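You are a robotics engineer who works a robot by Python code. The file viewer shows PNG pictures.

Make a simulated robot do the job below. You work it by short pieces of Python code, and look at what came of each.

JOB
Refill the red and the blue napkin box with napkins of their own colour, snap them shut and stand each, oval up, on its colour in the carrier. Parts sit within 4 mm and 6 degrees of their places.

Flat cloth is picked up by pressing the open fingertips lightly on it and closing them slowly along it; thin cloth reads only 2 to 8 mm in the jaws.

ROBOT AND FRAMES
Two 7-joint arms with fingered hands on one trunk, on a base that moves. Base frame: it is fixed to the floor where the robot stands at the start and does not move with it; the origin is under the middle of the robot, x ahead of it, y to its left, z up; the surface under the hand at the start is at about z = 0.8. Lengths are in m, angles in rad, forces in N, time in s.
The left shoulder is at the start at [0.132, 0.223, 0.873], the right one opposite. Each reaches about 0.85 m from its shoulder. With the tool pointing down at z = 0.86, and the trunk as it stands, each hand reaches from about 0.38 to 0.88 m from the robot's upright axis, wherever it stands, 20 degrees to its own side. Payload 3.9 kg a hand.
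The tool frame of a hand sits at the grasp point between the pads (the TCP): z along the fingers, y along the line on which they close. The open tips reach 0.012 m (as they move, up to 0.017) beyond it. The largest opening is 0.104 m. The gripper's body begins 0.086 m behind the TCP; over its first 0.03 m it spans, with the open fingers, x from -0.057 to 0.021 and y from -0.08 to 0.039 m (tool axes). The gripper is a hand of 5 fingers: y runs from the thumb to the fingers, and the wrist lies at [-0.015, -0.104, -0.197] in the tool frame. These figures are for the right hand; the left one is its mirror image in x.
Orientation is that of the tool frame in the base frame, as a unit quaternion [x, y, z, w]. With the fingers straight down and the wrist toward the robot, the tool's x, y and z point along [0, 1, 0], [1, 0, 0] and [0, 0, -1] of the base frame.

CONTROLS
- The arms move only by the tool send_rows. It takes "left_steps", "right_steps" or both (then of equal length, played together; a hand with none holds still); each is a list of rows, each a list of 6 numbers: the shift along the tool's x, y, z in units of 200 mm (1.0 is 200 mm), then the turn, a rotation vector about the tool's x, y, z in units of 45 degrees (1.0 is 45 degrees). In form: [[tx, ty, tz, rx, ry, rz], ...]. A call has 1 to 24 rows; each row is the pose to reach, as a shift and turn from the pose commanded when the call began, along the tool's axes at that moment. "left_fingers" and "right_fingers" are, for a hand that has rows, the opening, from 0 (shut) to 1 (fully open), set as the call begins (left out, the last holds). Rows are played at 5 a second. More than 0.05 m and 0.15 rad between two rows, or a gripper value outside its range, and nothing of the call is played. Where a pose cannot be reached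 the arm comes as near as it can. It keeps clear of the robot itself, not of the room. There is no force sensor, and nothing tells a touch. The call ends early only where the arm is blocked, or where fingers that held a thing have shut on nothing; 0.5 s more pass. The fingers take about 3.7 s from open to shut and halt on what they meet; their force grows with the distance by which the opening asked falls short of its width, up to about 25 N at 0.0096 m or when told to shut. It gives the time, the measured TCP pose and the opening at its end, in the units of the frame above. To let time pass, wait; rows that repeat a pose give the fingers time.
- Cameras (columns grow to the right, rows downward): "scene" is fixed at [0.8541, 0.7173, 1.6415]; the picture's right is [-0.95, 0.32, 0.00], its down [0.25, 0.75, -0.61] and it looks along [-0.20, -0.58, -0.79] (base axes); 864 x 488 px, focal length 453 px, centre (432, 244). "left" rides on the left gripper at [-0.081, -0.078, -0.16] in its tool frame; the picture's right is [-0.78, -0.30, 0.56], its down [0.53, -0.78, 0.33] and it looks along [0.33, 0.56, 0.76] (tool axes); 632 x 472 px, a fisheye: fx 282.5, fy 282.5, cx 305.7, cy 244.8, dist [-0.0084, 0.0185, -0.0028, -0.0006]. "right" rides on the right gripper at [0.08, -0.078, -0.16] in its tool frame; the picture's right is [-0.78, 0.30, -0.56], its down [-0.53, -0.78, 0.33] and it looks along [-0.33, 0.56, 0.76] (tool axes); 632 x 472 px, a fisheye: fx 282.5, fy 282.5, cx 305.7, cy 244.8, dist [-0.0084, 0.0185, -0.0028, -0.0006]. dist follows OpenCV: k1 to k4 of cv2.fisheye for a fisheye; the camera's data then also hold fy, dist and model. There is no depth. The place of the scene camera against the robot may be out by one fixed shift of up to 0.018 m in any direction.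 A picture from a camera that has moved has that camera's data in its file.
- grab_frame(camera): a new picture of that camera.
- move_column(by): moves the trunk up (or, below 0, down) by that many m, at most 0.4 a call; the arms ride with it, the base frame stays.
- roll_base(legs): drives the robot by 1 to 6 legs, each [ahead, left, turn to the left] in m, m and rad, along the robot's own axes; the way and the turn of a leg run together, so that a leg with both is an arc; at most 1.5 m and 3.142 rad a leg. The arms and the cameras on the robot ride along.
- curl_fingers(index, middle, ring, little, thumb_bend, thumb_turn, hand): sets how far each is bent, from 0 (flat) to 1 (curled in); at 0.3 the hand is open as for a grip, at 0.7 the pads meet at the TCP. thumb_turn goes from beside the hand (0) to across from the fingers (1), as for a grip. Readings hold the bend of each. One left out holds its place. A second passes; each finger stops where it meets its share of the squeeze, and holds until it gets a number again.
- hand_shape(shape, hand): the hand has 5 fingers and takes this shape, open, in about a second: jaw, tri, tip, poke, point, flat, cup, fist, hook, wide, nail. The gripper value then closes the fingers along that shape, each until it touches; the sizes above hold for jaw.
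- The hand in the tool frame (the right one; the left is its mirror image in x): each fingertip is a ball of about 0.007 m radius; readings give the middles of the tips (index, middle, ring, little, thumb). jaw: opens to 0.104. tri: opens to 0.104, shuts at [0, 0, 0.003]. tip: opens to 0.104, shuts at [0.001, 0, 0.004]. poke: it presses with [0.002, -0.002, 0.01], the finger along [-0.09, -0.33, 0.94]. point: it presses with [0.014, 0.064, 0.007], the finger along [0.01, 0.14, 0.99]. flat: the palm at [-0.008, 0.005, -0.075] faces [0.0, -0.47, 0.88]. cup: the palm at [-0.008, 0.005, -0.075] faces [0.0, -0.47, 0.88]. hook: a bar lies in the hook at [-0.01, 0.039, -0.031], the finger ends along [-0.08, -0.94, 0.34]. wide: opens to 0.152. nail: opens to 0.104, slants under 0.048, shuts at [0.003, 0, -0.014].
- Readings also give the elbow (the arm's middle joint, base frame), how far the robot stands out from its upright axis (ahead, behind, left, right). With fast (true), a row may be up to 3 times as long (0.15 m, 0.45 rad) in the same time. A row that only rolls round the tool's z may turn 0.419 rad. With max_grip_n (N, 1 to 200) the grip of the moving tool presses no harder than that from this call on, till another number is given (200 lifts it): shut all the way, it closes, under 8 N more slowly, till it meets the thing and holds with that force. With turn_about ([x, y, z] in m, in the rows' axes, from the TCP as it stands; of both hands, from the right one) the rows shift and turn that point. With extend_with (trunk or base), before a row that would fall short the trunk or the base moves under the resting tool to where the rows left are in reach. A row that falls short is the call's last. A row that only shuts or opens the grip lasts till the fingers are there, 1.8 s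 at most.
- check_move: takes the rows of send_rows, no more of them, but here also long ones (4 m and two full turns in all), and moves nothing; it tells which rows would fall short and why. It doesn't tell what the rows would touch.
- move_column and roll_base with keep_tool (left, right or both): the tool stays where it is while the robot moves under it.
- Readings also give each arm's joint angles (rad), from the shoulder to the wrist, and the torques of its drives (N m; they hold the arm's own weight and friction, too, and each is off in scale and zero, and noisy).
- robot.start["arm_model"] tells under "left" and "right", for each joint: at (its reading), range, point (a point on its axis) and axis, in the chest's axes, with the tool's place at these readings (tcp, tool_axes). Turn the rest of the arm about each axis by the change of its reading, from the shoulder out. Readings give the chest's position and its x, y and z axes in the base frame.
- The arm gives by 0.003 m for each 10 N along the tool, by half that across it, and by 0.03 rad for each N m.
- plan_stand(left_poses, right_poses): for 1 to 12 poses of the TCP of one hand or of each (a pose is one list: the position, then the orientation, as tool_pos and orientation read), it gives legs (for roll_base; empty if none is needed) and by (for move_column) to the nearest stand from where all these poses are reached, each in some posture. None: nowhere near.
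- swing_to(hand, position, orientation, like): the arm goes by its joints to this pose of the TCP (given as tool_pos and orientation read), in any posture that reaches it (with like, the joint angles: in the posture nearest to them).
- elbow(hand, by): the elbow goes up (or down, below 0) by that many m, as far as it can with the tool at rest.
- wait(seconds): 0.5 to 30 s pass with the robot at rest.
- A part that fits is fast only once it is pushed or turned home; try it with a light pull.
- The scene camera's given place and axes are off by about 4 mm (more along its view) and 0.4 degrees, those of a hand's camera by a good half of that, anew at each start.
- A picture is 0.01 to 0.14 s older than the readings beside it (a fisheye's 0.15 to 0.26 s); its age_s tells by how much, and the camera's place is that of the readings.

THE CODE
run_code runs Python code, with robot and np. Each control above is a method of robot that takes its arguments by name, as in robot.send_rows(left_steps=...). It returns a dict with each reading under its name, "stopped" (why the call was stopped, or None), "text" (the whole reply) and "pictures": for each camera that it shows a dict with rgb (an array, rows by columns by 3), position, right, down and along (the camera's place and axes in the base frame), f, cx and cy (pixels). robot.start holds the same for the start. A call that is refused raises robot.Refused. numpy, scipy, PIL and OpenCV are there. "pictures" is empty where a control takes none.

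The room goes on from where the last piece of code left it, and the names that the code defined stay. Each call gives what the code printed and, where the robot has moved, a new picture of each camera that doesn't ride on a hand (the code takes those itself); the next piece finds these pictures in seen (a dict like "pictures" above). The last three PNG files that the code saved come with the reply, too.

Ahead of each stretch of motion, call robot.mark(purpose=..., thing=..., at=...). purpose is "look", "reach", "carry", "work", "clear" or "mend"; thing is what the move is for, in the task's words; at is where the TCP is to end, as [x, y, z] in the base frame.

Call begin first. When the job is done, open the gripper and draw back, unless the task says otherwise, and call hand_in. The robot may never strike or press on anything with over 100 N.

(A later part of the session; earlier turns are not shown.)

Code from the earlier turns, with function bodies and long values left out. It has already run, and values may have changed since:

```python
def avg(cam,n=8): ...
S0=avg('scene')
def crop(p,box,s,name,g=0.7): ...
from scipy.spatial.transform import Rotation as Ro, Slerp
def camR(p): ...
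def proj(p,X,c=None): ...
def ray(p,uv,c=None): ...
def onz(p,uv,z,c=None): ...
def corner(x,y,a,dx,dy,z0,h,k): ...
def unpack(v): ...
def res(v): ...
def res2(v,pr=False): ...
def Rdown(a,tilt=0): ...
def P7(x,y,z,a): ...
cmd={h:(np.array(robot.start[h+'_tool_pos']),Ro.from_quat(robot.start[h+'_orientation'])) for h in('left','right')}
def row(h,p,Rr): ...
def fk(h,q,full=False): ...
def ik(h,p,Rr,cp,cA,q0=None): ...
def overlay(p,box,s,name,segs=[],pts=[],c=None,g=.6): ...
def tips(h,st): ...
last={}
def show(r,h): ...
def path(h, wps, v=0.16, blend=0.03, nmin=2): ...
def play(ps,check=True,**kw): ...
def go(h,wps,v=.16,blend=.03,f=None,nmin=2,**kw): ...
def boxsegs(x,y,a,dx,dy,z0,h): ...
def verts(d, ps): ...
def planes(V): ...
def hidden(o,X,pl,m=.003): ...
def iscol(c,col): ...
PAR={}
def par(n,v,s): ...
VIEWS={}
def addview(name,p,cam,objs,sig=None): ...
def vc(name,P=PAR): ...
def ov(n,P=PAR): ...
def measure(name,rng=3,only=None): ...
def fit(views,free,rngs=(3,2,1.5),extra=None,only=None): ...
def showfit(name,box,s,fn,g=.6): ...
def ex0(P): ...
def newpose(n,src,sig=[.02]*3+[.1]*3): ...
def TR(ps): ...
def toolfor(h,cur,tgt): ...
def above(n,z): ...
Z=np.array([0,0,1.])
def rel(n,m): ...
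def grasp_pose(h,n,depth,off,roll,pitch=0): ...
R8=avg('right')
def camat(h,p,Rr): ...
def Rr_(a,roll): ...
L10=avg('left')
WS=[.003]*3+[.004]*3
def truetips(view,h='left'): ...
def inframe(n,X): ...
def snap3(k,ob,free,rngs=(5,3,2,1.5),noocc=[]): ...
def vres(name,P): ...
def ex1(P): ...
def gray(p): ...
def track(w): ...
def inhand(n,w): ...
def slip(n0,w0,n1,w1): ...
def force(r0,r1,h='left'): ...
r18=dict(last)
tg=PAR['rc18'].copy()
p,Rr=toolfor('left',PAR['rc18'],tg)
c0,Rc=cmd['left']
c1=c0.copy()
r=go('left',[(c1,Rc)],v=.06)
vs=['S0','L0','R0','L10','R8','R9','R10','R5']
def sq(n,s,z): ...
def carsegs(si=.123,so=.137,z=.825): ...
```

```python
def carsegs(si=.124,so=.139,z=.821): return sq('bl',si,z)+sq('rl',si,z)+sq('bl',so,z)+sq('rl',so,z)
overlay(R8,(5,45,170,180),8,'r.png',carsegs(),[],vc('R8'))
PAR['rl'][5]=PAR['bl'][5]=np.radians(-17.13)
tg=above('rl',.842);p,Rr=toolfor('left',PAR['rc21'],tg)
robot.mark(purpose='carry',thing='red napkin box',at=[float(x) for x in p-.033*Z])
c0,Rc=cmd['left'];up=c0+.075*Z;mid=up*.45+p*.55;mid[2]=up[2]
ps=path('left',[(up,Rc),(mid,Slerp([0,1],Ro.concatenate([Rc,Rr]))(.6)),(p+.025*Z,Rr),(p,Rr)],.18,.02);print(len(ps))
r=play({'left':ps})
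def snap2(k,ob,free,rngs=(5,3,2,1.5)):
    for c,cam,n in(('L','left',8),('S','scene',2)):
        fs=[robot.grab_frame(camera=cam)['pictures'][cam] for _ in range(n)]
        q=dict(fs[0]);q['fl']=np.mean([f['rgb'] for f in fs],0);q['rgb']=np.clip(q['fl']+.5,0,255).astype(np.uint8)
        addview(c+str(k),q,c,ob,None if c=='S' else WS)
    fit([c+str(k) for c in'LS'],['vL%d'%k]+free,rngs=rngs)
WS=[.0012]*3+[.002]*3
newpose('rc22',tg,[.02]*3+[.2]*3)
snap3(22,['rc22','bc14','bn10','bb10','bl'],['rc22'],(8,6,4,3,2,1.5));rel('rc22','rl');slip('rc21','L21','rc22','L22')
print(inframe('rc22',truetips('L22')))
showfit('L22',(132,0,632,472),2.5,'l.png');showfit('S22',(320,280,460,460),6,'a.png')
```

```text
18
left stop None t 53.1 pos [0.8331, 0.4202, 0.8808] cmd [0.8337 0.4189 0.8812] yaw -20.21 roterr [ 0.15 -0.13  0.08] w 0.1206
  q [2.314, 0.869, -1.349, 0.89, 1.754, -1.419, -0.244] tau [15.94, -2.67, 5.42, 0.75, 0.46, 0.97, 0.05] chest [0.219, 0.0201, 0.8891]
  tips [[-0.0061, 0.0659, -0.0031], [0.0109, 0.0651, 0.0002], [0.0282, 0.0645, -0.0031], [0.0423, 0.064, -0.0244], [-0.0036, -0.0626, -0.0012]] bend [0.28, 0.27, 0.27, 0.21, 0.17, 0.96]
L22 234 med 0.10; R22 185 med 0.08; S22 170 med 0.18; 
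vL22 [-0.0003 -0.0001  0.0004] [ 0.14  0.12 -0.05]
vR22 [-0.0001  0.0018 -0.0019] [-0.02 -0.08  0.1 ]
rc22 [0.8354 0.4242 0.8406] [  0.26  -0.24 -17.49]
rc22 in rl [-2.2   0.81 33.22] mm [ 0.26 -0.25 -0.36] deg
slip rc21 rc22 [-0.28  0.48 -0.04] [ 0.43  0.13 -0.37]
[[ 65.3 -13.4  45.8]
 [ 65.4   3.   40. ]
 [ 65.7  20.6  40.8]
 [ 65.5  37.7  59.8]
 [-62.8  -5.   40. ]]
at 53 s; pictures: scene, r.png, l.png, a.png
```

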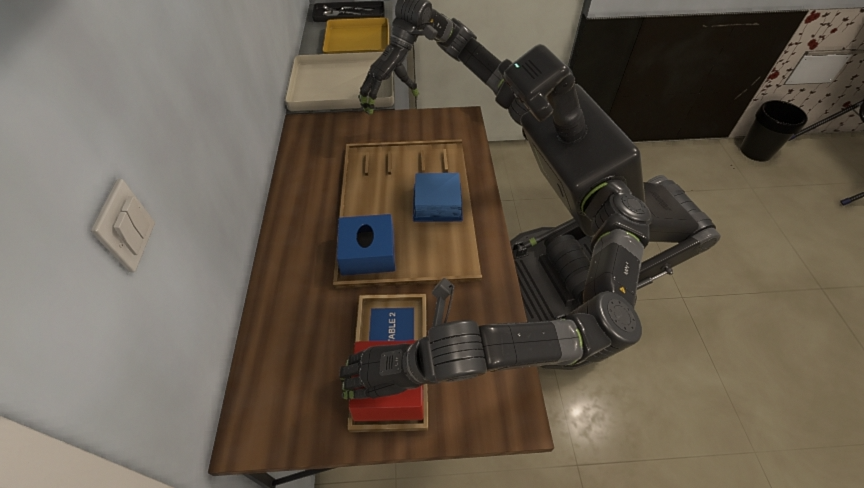

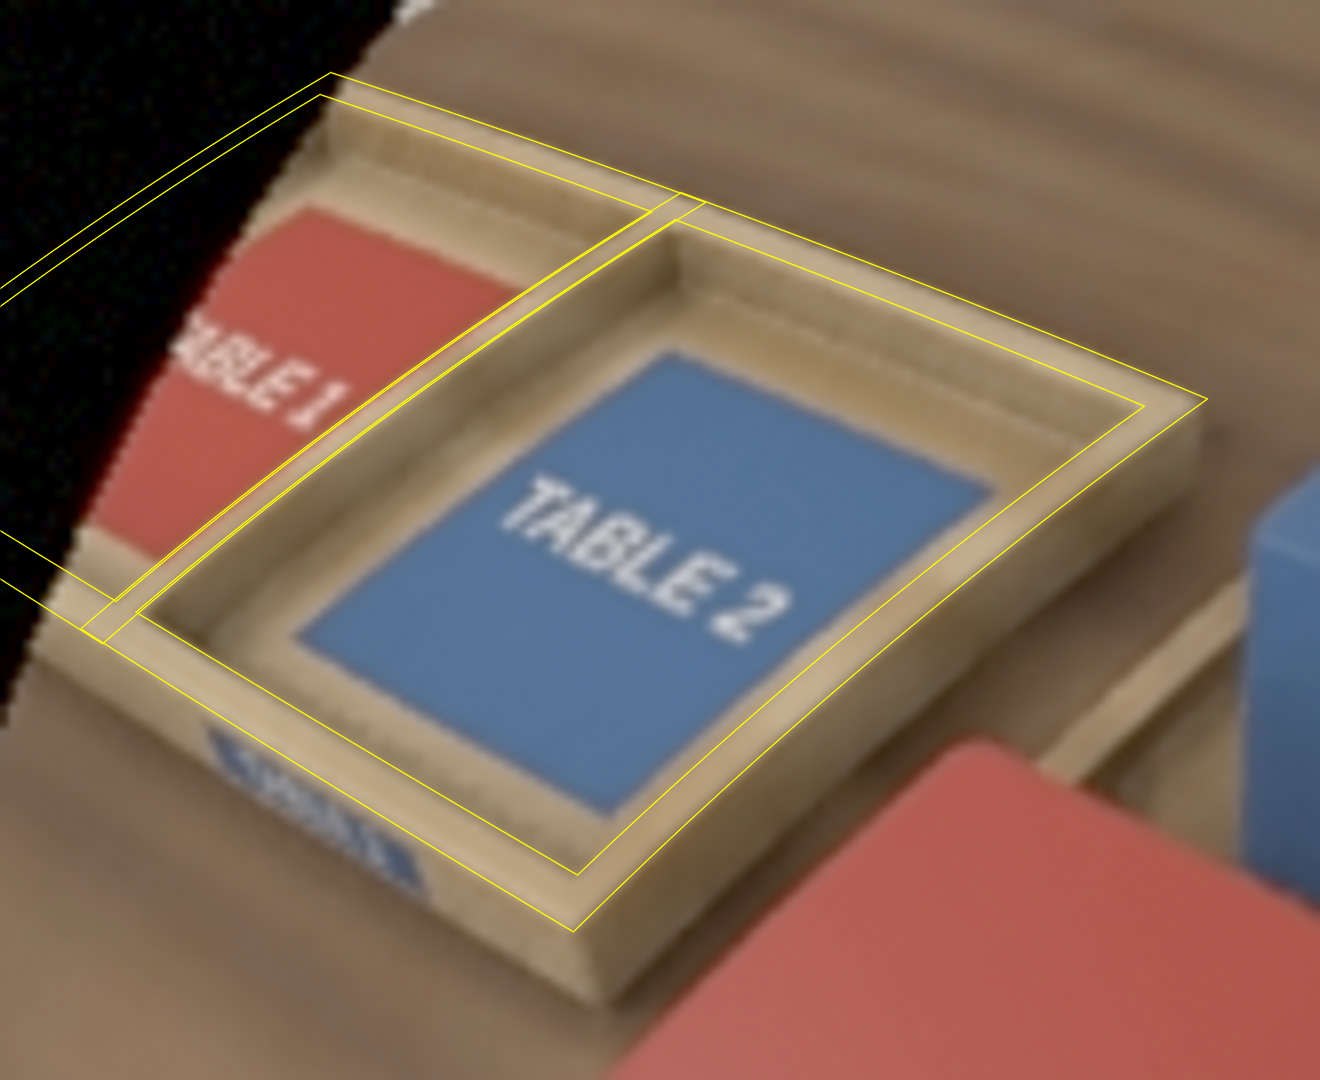

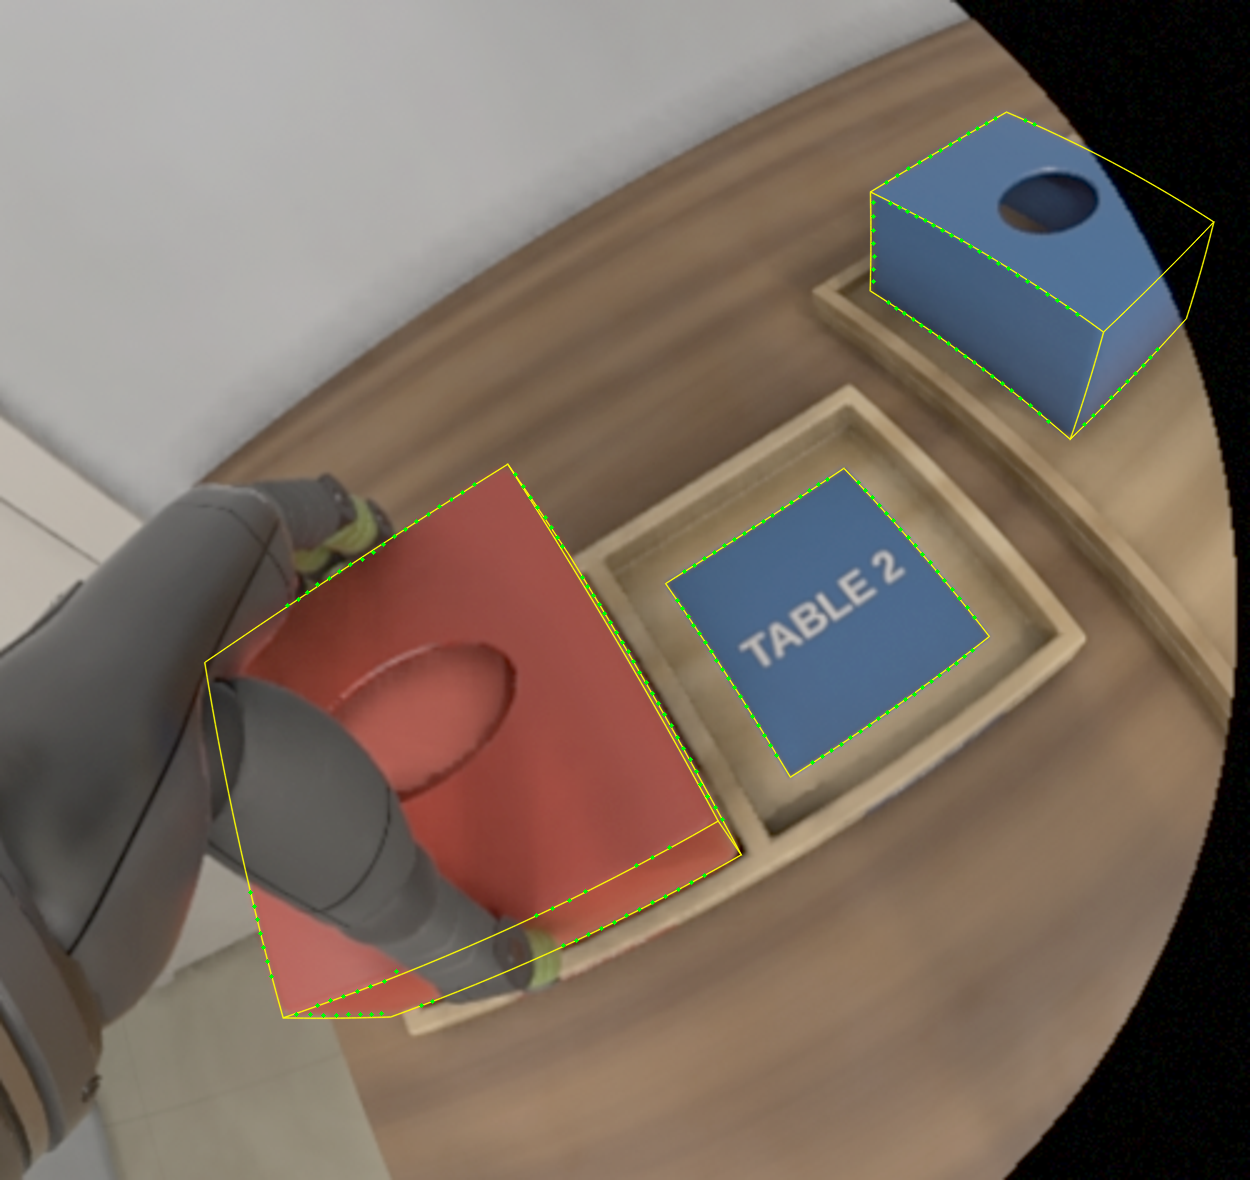

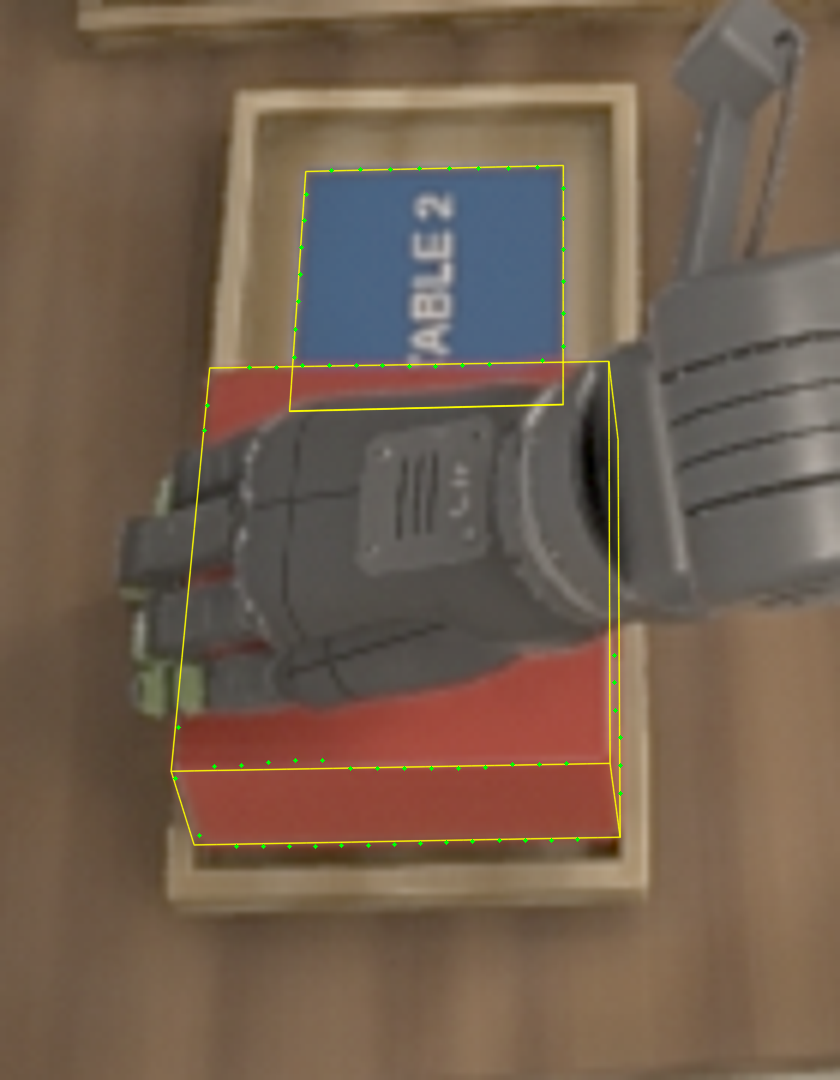

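```python
tg=above('rl',.817);p,Rr=toolfor('left',PAR['rc22'],tg);r22=dict(last)
r=play({'left':[(p+d*Z,Rr) for d in(.020,.014,.008,.003,0)]});print(force(r22,r))
newpose('rc23',tg,[.02]*3+[.2]*3)
snap3(23,['rc23','bc14','bn10','bb10','bl'],['rc23'],(6,4,3,2,1.5));rel('rc23','rl');slip('rc22','L22','rc23','L23')
showfit('L23',(132,0,632,472),2.5,'l.png');showfit('S23',(320,280,460,460),6,'a.png')
```

```text
left stop None t 55.3 pos [0.835, 0.4165, 0.8566] cmd [0.8358 0.4176 0.8576] yaw -20.07 roterr [ 0.03  0.19 -0.17] w 0.1199
  q [2.264, 0.887, -1.34, 0.929, 1.754, -1.386, -0.232] tau [16.8, -2.1, 5.82, 0.76, 0.46, 0.82, 0.05] chest [0.2199, 0.0188, 0.8885]
  tips [[-0.0051, 0.0658, -0.0025], [0.0109, 0.0651, 0.0002], [0.0282, 0.0645, -0.0031], [0.0429, 0.0643, -0.0245], [-0.0012, -0.0639, -0.0016]] bend [0.27, 0.27, 0.26, 0.21, 0.16, 0.97]
[ 1.4 -0.7 -1.5]
L23 242 med 0.13; R23 191 med 0.08; S23 167 med 0.19; 
vL23 [0.0004 0.0008 0.0016] [-0.02  0.02 -0.  ]
vR23 [ 0.0001  0.0011 -0.0009] [-0.12 -0.03  0.06]
rc23 [0.8374 0.4229 0.8173] [  0.77   0.43 -17.38]
rc23 in rl [0.12 0.22 9.97] mm [ 0.78  0.43 -0.25] deg
slip rc22 rc23 [-0.06  0.32  0.3 ] [0.81 0.1  0.07]
at 55 s; pictures: scene, l.png, a.png
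```

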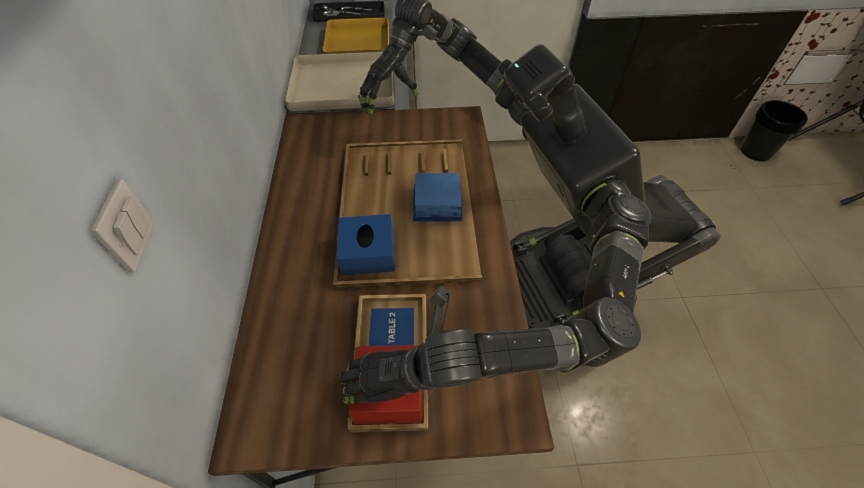

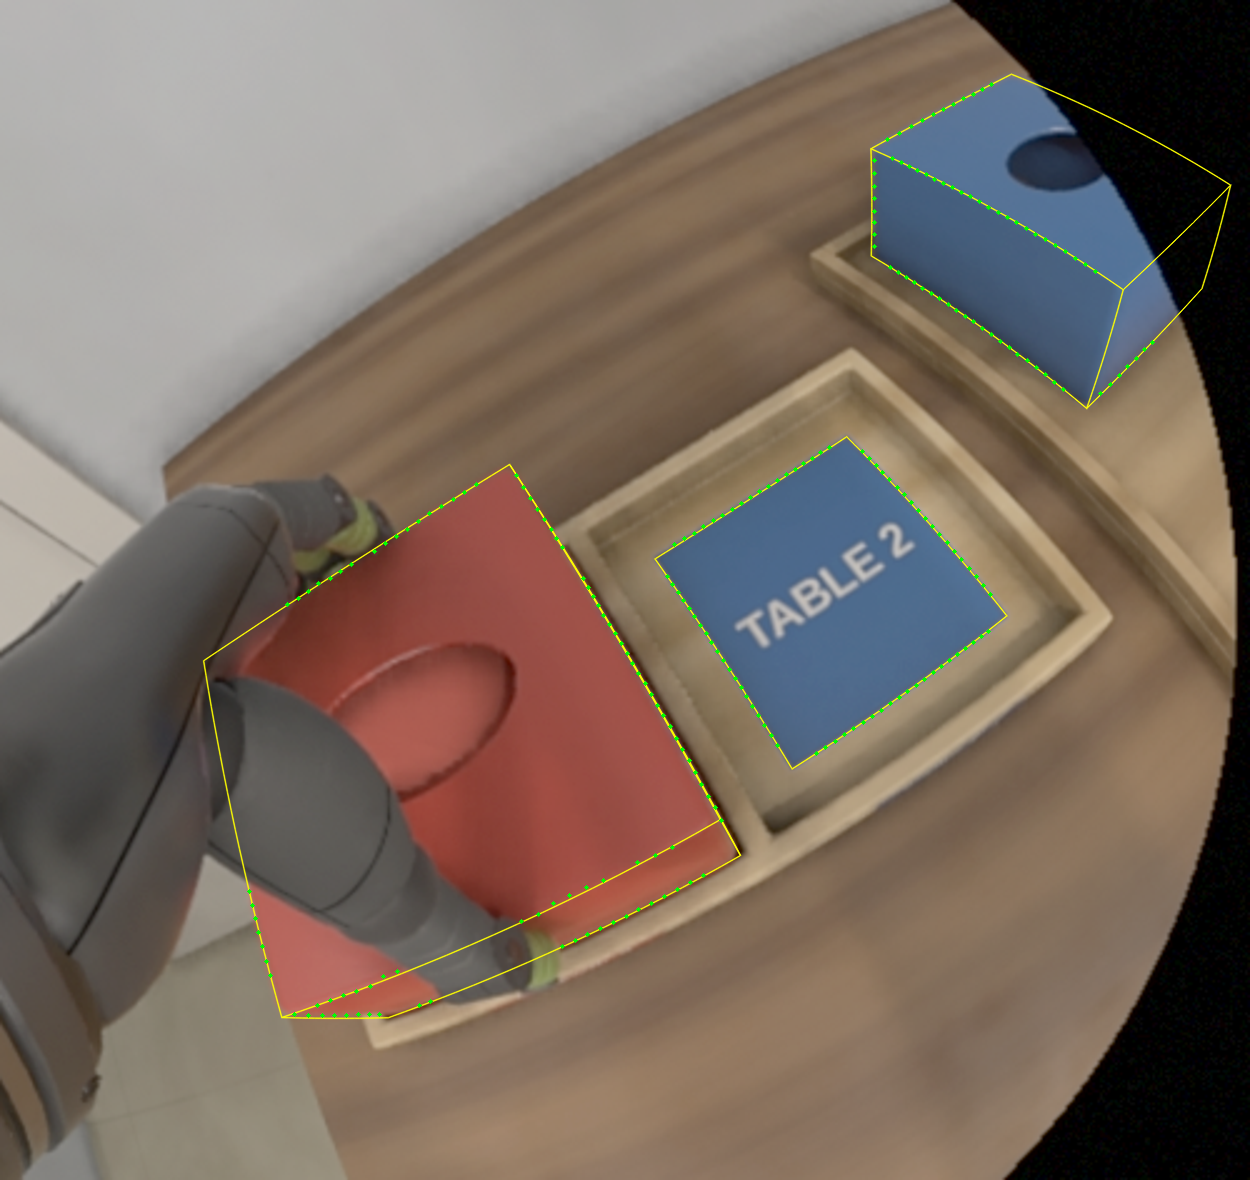

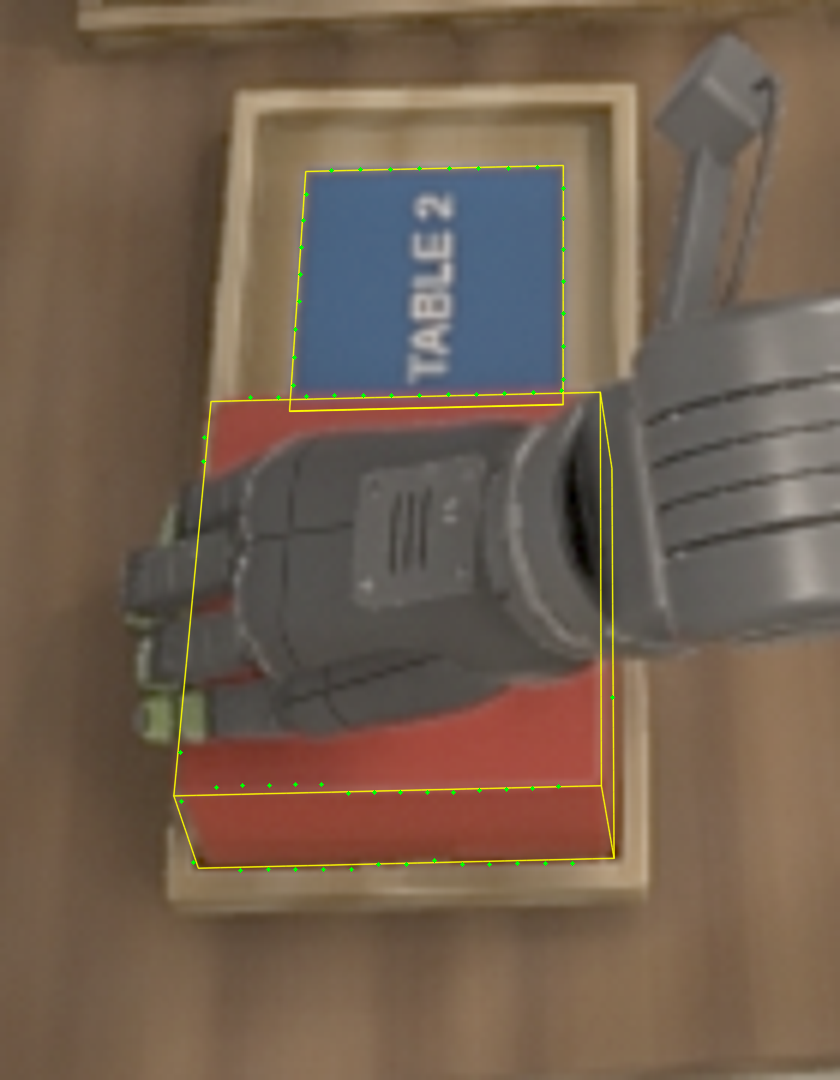

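```python
tg=above('rl',.8078);p,Rr=toolfor('left',PAR['rc23'],tg);r23=dict(last)
r=play({'left':[(p+d*Z,Rr) for d in(.006,.002,0)]});F=force(r23,r);print(F)
assert F[2]<9
robot.mark(purpose='clear',thing='red napkin box',at=[float(x) for x in p+.055*Z])
r=play({'left':[cmd['left']]*2},left_fingers=.95)
PAR['bc14'][3:5]=0
p2,R2_=grasp_pose('left','bc14',.025,.009,16)
robot.mark(purpose='reach',thing='blue box cover',at=[float(x) for x in p2])
r=go('left',[(p+.06*Z,Rr),(p2+.07*Z,R2_),(p2+.036*Z,R2_)],v=.18,blend=.025)
newpose('rc24',above('rl',.809));par('bc24',PAR['bc14'],[.02,.02,.0002,.001,.001,.2])
snap3(24,['rc24','bc24','bn10','bb10','bl'],['rc24','bc24'],(6,4,3,2,1.5));rel('rc24','rl');rel('bc24','bc14')
print(inframe('bc24',truetips('L24')))
showfit('L24',(132,0,632,472),2.5,'l.png');showfit('S24',(320,160,500,460),4,'a.png')
```

```text
left stop None t 56.1 pos [0.8347, 0.4179, 0.8492] cmd [0.8355 0.418  0.8482] yaw -19.55 roterr [0.27 0.12 0.08] w 0.1199
  q [2.241, 0.904, -1.333, 0.955, 1.758, -1.361, -0.22] tau [15.86, -1.87, 5.87, 0.83, 0.45, 0.91, 0.05] chest [0.2198, 0.0188, 0.8885]
  tips [[-0.0051, 0.0658, -0.0025], [0.0109, 0.0651, 0.0002], [0.0282, 0.0645, -0.0031], [0.0429, 0.0643, -0.0245], [-0.0012, -0.0639, -0.0016]] bend [0.27, 0.27, 0.27, 0.21, 0.17, 0.97]
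[-0.6  0.1  0.6]
left stop None t 57.7 pos [0.8346, 0.4175, 0.8489] cmd [0.8355 0.418  0.8482] yaw -19.55 roterr [0.27 0.12 0.08] w 0.1435
  q [2.239, 0.904, -1.333, 0.956, 1.758, -1.36, -0.218] tau [15.44, -2.42, 5.24, 0.52, 0.37, 0.7, -0.03] chest [0.2196, 0.0187, 0.8885]
  tips [[-0.0066, 0.0792, -0.0102], [0.0114, 0.0791, -0.0098], [0.0283, 0.0798, -0.0139], [0.0441, 0.0727, -0.0321], [-0.0018, -0.08, -0.0112]] bend [0.17, 0.19, 0.16, 0.07, 0.0, 1.0]
left stop None t 61.8 pos [0.7969, 0.0864, 0.8781] cmd [0.7978 0.0881 0.8779] yaw -13.40 roterr [0.15 0.23 0.01] w 0.1434
  q [2.347, 0.553, -1.45, 1.438, 1.576, -1.237, 0.803] tau [16.0, -0.26, 6.39, -1.38, -0.37, 0.73, -0.01] chest [0.2189, 0.0195, 0.8883]
  tips [[-0.0066, 0.0792, -0.0102], [0.0114, 0.0791, -0.0098], [0.0283, 0.0798, -0.0139], [0.0441, 0.0727, -0.0321], [-0.0018, -0.08, -0.0112]] bend [0.17, 0.19, 0.16, 0.07, 0.0, 1.0]
L24 174 med 0.10; R24 175 med 0.08; S24 138 med 0.11; 
vL24 [ 0.0007 -0.001   0.0006] [ 0.05  0.04 -0.03]
vR24 [ 0.0006  0.0012 -0.0012] [-0.04  0.01  0.1 ]
rc24 [0.8373 0.4205 0.8085] [ -0.8   -0.19 -17.14]
bc24 [0.7992 0.0972 0.8096] [ -0.01  -0.   -13.35]
rc24 in rl [ 0.71 -2.15  1.11] mm [-0.8  -0.19 -0.01] deg
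bc24 in bc14 [0.25 0.25 0.08] mm [-0.01 -0.    0.07] deg
[[ 80.5 -15.9  79.6]
 [ 80.4   1.3  74.2]
 [ 81.1  18.7  73.5]
 [ 74.1  38.9  86.7]
 [-78.7 -10.8  79.8]]
at 62 s; pictures: scene, l.png, a.png
```

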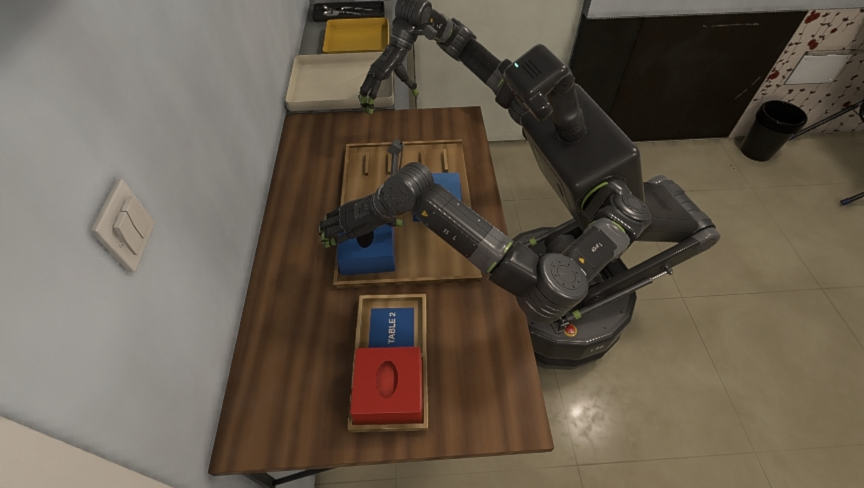

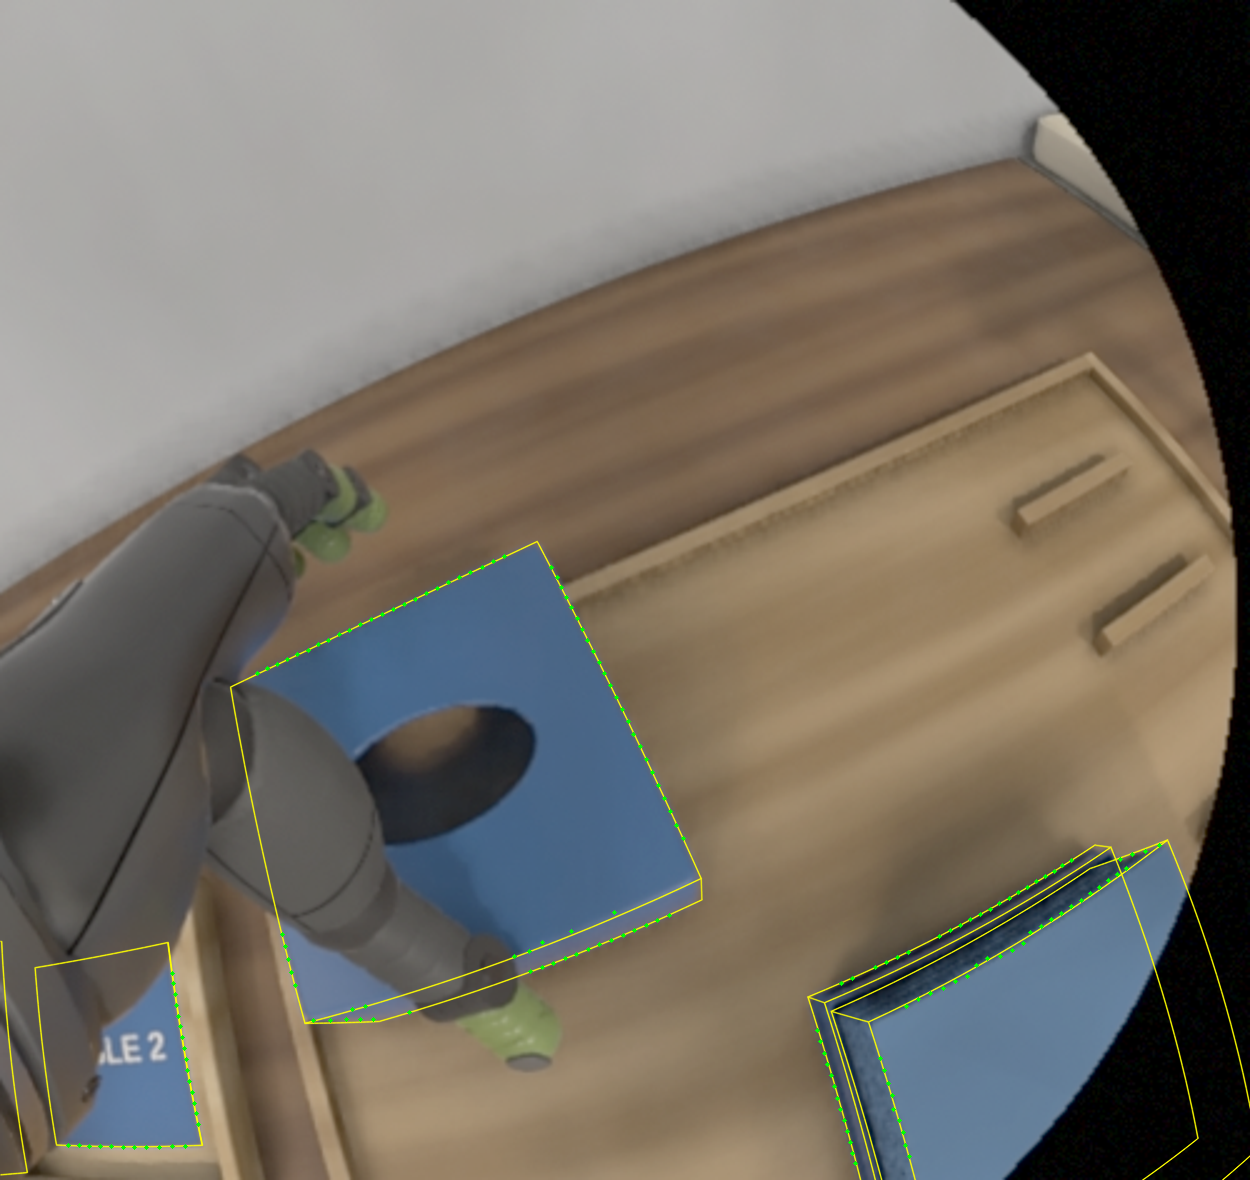

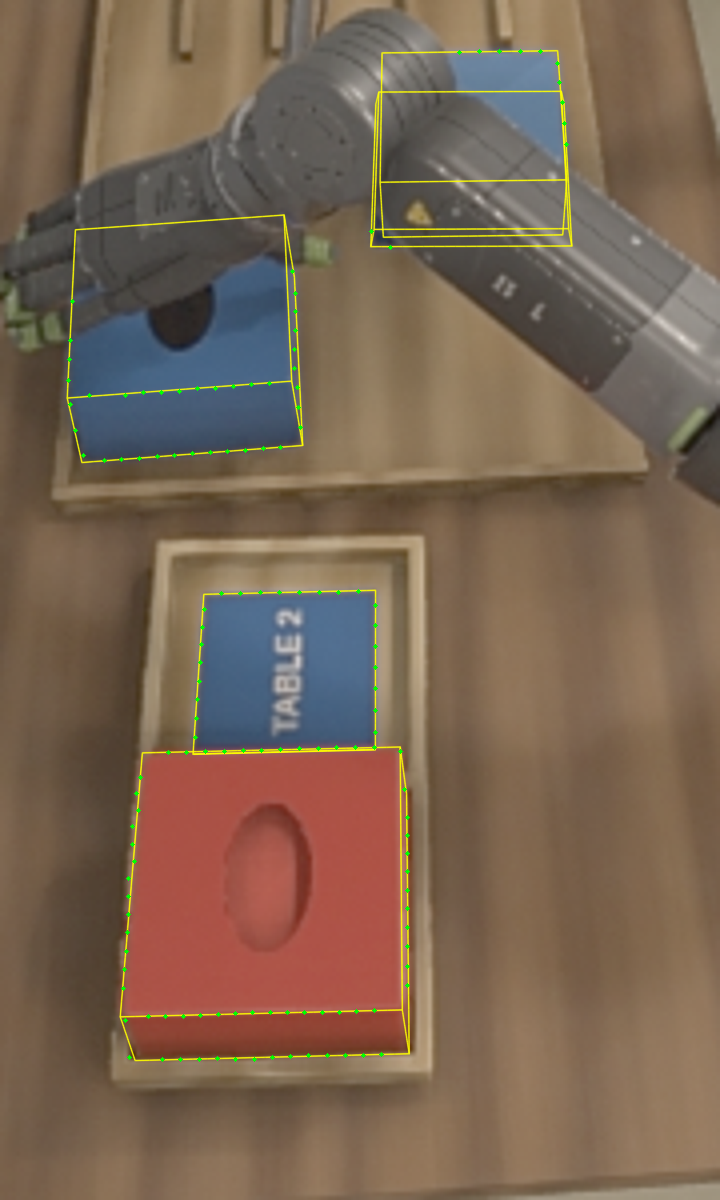

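```python
r=go('left',[(p2,R2_)],v=.08)
r=play({'left':[cmd['left']]*5},left_fingers=.72,max_grip_n=20)
newpose('bc25',PAR['bc24'])
snap3(25,['rc24','bc25','bn10','bb10','bl'],['bc25'],(7,5,3,2,1.5));rel('bc25','bc24')
print(inframe('bc25',truetips('L25')))
showfit('L25',(132,0,632,472),2.5,'l.png');showfit('R25',(0,0,260,260),4,'r.png')
```

```text
left stop None t 63.1 pos [0.7968, 0.0878, 0.8434] cmd [0.7978 0.0881 0.8419] yaw -13.33 roterr [0.25 0.31 0.09] w 0.1434
  q [2.288, 0.583, -1.463, 1.501, 1.525, -1.19, 0.833] tau [14.34, -1.29, 5.19, -1.61, -0.34, 0.53, -0.11] chest [0.2185, 0.019, 0.888]
  tips [[-0.0066, 0.0792, -0.0102], [0.0114, 0.0791, -0.0098], [0.0283, 0.0798, -0.0139], [0.0441, 0.0727, -0.0321], [-0.0014, -0.0812, -0.0111]] bend [0.17, 0.19, 0.16, 0.07, 0.0, 1.0]
left stop None t 64.7 pos [0.7991, 0.0882, 0.8464] cmd [0.7978 0.0881 0.8419] yaw -13.27 roterr [ 0.28 -0.1   0.14] w 0.1298
  q [2.292, 0.581, -1.463, 1.497, 1.525, -1.19, 0.831] tau [13.75, -0.35, 4.7, -1.15, -0.25, 0.33, -0.05] chest [0.2185, 0.0189, 0.8879]
  tips [[-0.006, 0.0679, -0.0045], [0.0109, 0.071, -0.0036], [0.0279, 0.0687, -0.0033], [0.0436, 0.0687, -0.0285], [-0.0026, -0.0711, -0.0061]] bend [0.26, 0.24, 0.25, 0.13, 0.0, 1.0]
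L25 143 med 0.12; R25 168 med 0.08; S25 137 med 0.11; 
vL25 [-0.0003 -0.0002 -0.0001] [-0.03  0.03 -0.06]
vR25 [ 0.0006  0.0012 -0.0011] [-0.04  0.01  0.09]
bc25 [0.7993 0.0964 0.8096] [ -0.06  -0.05 -13.09]
bc25 in bc24 [ 0.24 -0.75 -0.02] mm [-0.05 -0.05  0.25] deg
[[ 69.6 -12.8  42.8]
 [ 72.8   3.2  37.4]
 [ 70.5  19.5  32.5]
 [ 70.6  41.5  52.5]
 [-69.4  -8.7  43.6]]
at 65 s; pictures: scene, l.png, r.png
```

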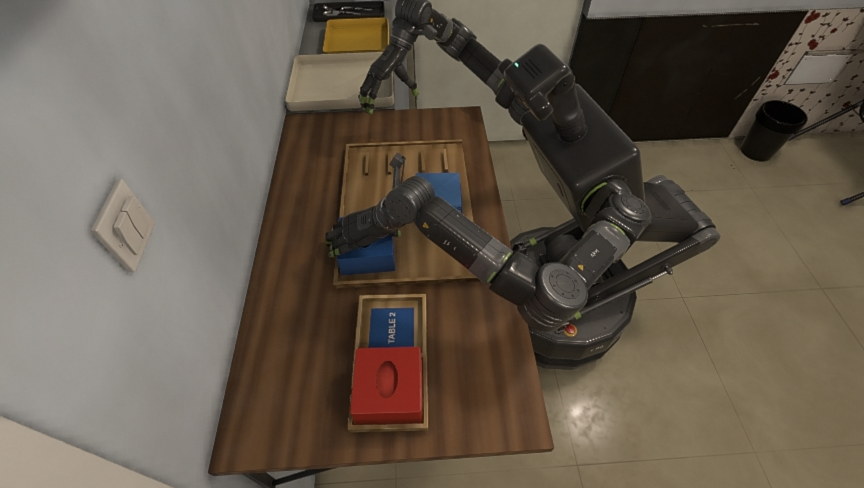

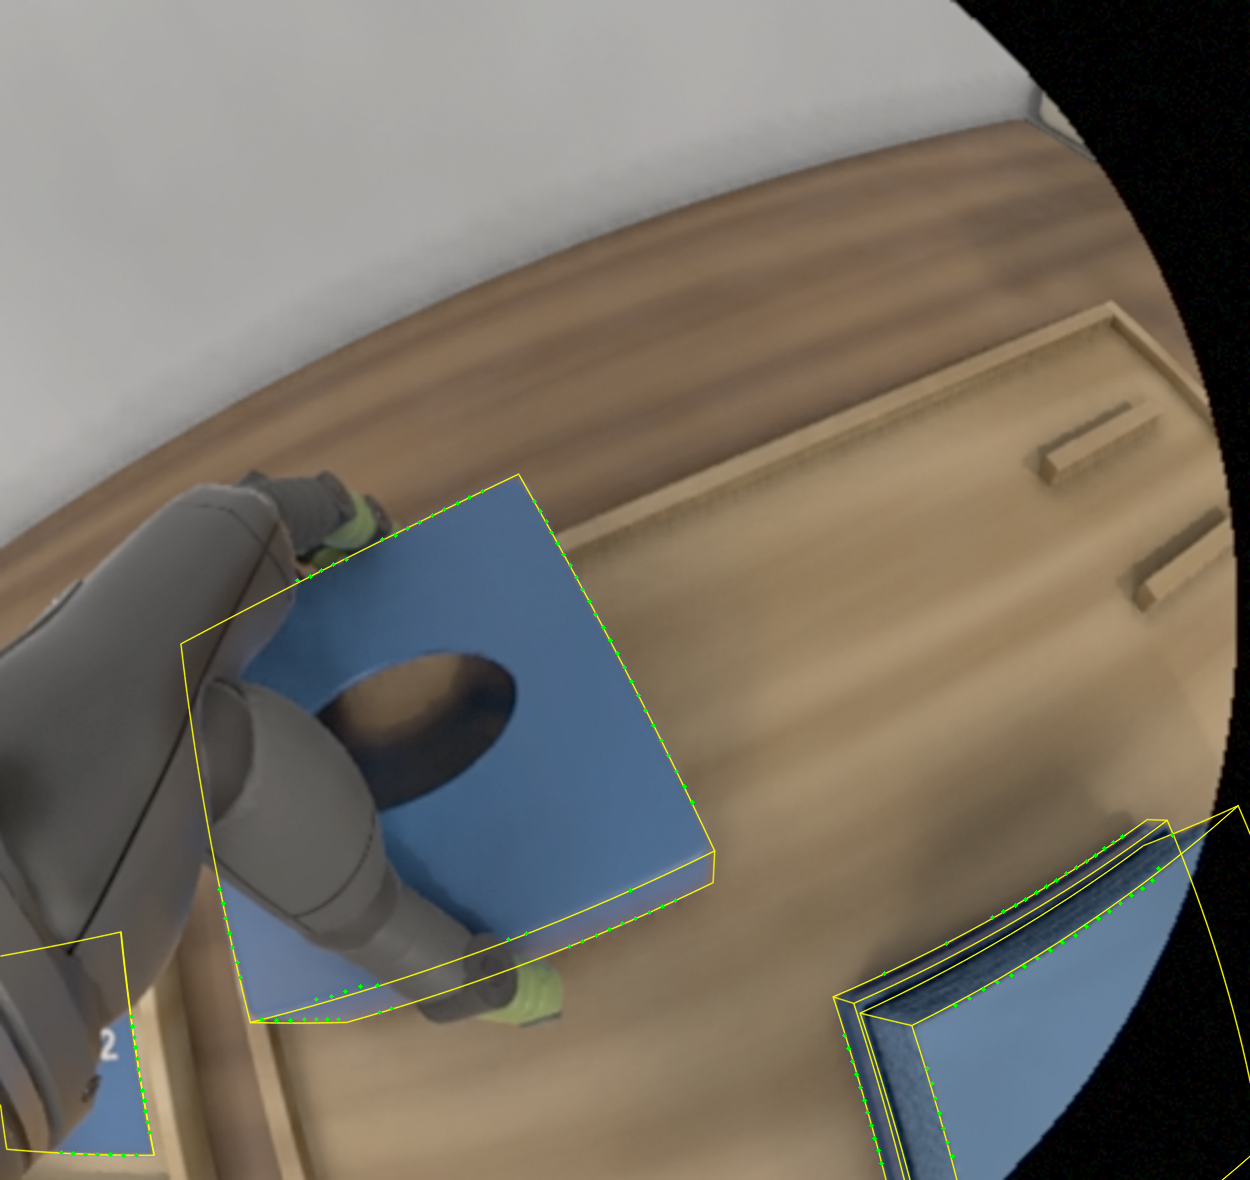

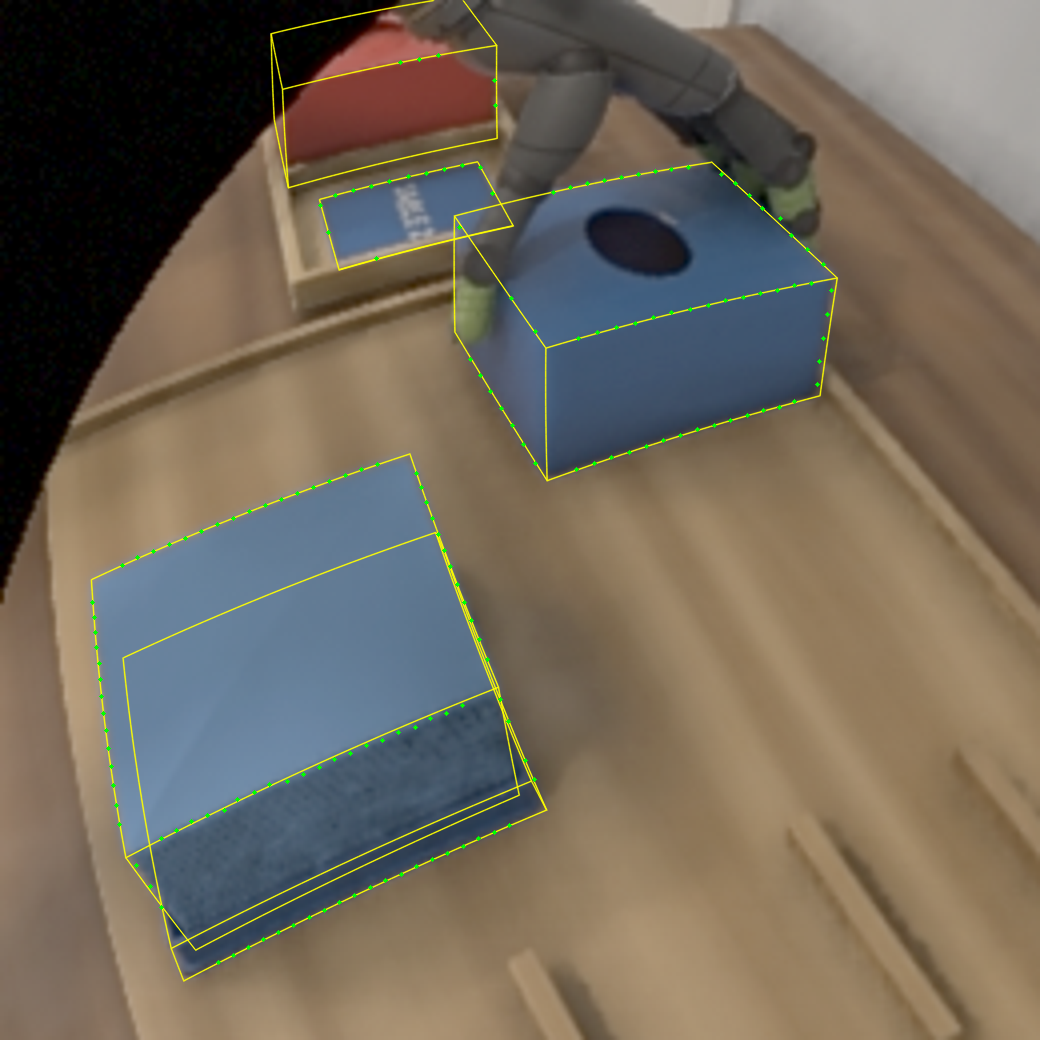

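```python
c0,Rc=cmd['left']
r=play({'left':[(c0+.001*Z,Rc)]*3},left_fingers=.64)
newpose('bc26',PAR['bc25'])
snap3(26,['rc24','bc26','bn10','bb10','bl'],['bc26'],(7,5,3,2,1.5));rel('bc26','bc24')
print(inframe('bc26',truetips('L26')))
showfit('L26',(132,0,632,472),2.5,'l.png');crop(VIEWS['R26']['p'],(100,10,230,130),9,'r.png',.5)
```

```text
left stop None t 65.4 pos [0.7991, 0.0882, 0.8464] cmd [0.7978 0.0881 0.8429] yaw -13.27 roterr [ 0.28 -0.1   0.14] w 0.1298
  q [2.292, 0.581, -1.463, 1.499, 1.525, -1.19, 0.831] tau [14.03, -0.48, 4.81, -1.15, -0.24, 0.3, -0.06] chest [0.2186, 0.0189, 0.8879]
  tips [[-0.006, 0.0679, -0.0045], [0.0109, 0.071, -0.0036], [0.0279, 0.0687, -0.0033], [0.0436, 0.0687, -0.0285], [-0.0026, -0.0711, -0.0061]] bend [0.26, 0.24, 0.25, 0.13, 0.0, 1.0]
L26 142 med 0.12; R26 168 med 0.08; S26 137 med 0.10; 
vL26 [-0.0003 -0.0002 -0.0001] [-0.04  0.03 -0.05]
vR26 [ 0.0005  0.001  -0.0012] [-0.04  0.01  0.09]
bc26 [0.7993 0.0964 0.8096] [ -0.06  -0.06 -13.09]
bc26 in bc24 [ 0.26 -0.76 -0.04] mm [-0.05 -0.06  0.25] deg
[[ 69.6 -12.8  42.8]
 [ 72.8   3.3  37.4]
 [ 70.5  19.5  32.5]
 [ 70.6  41.5  52.5]
 [-69.4  -8.7  43.6]]
at 65 s; pictures: scene, l.png, r.png
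```

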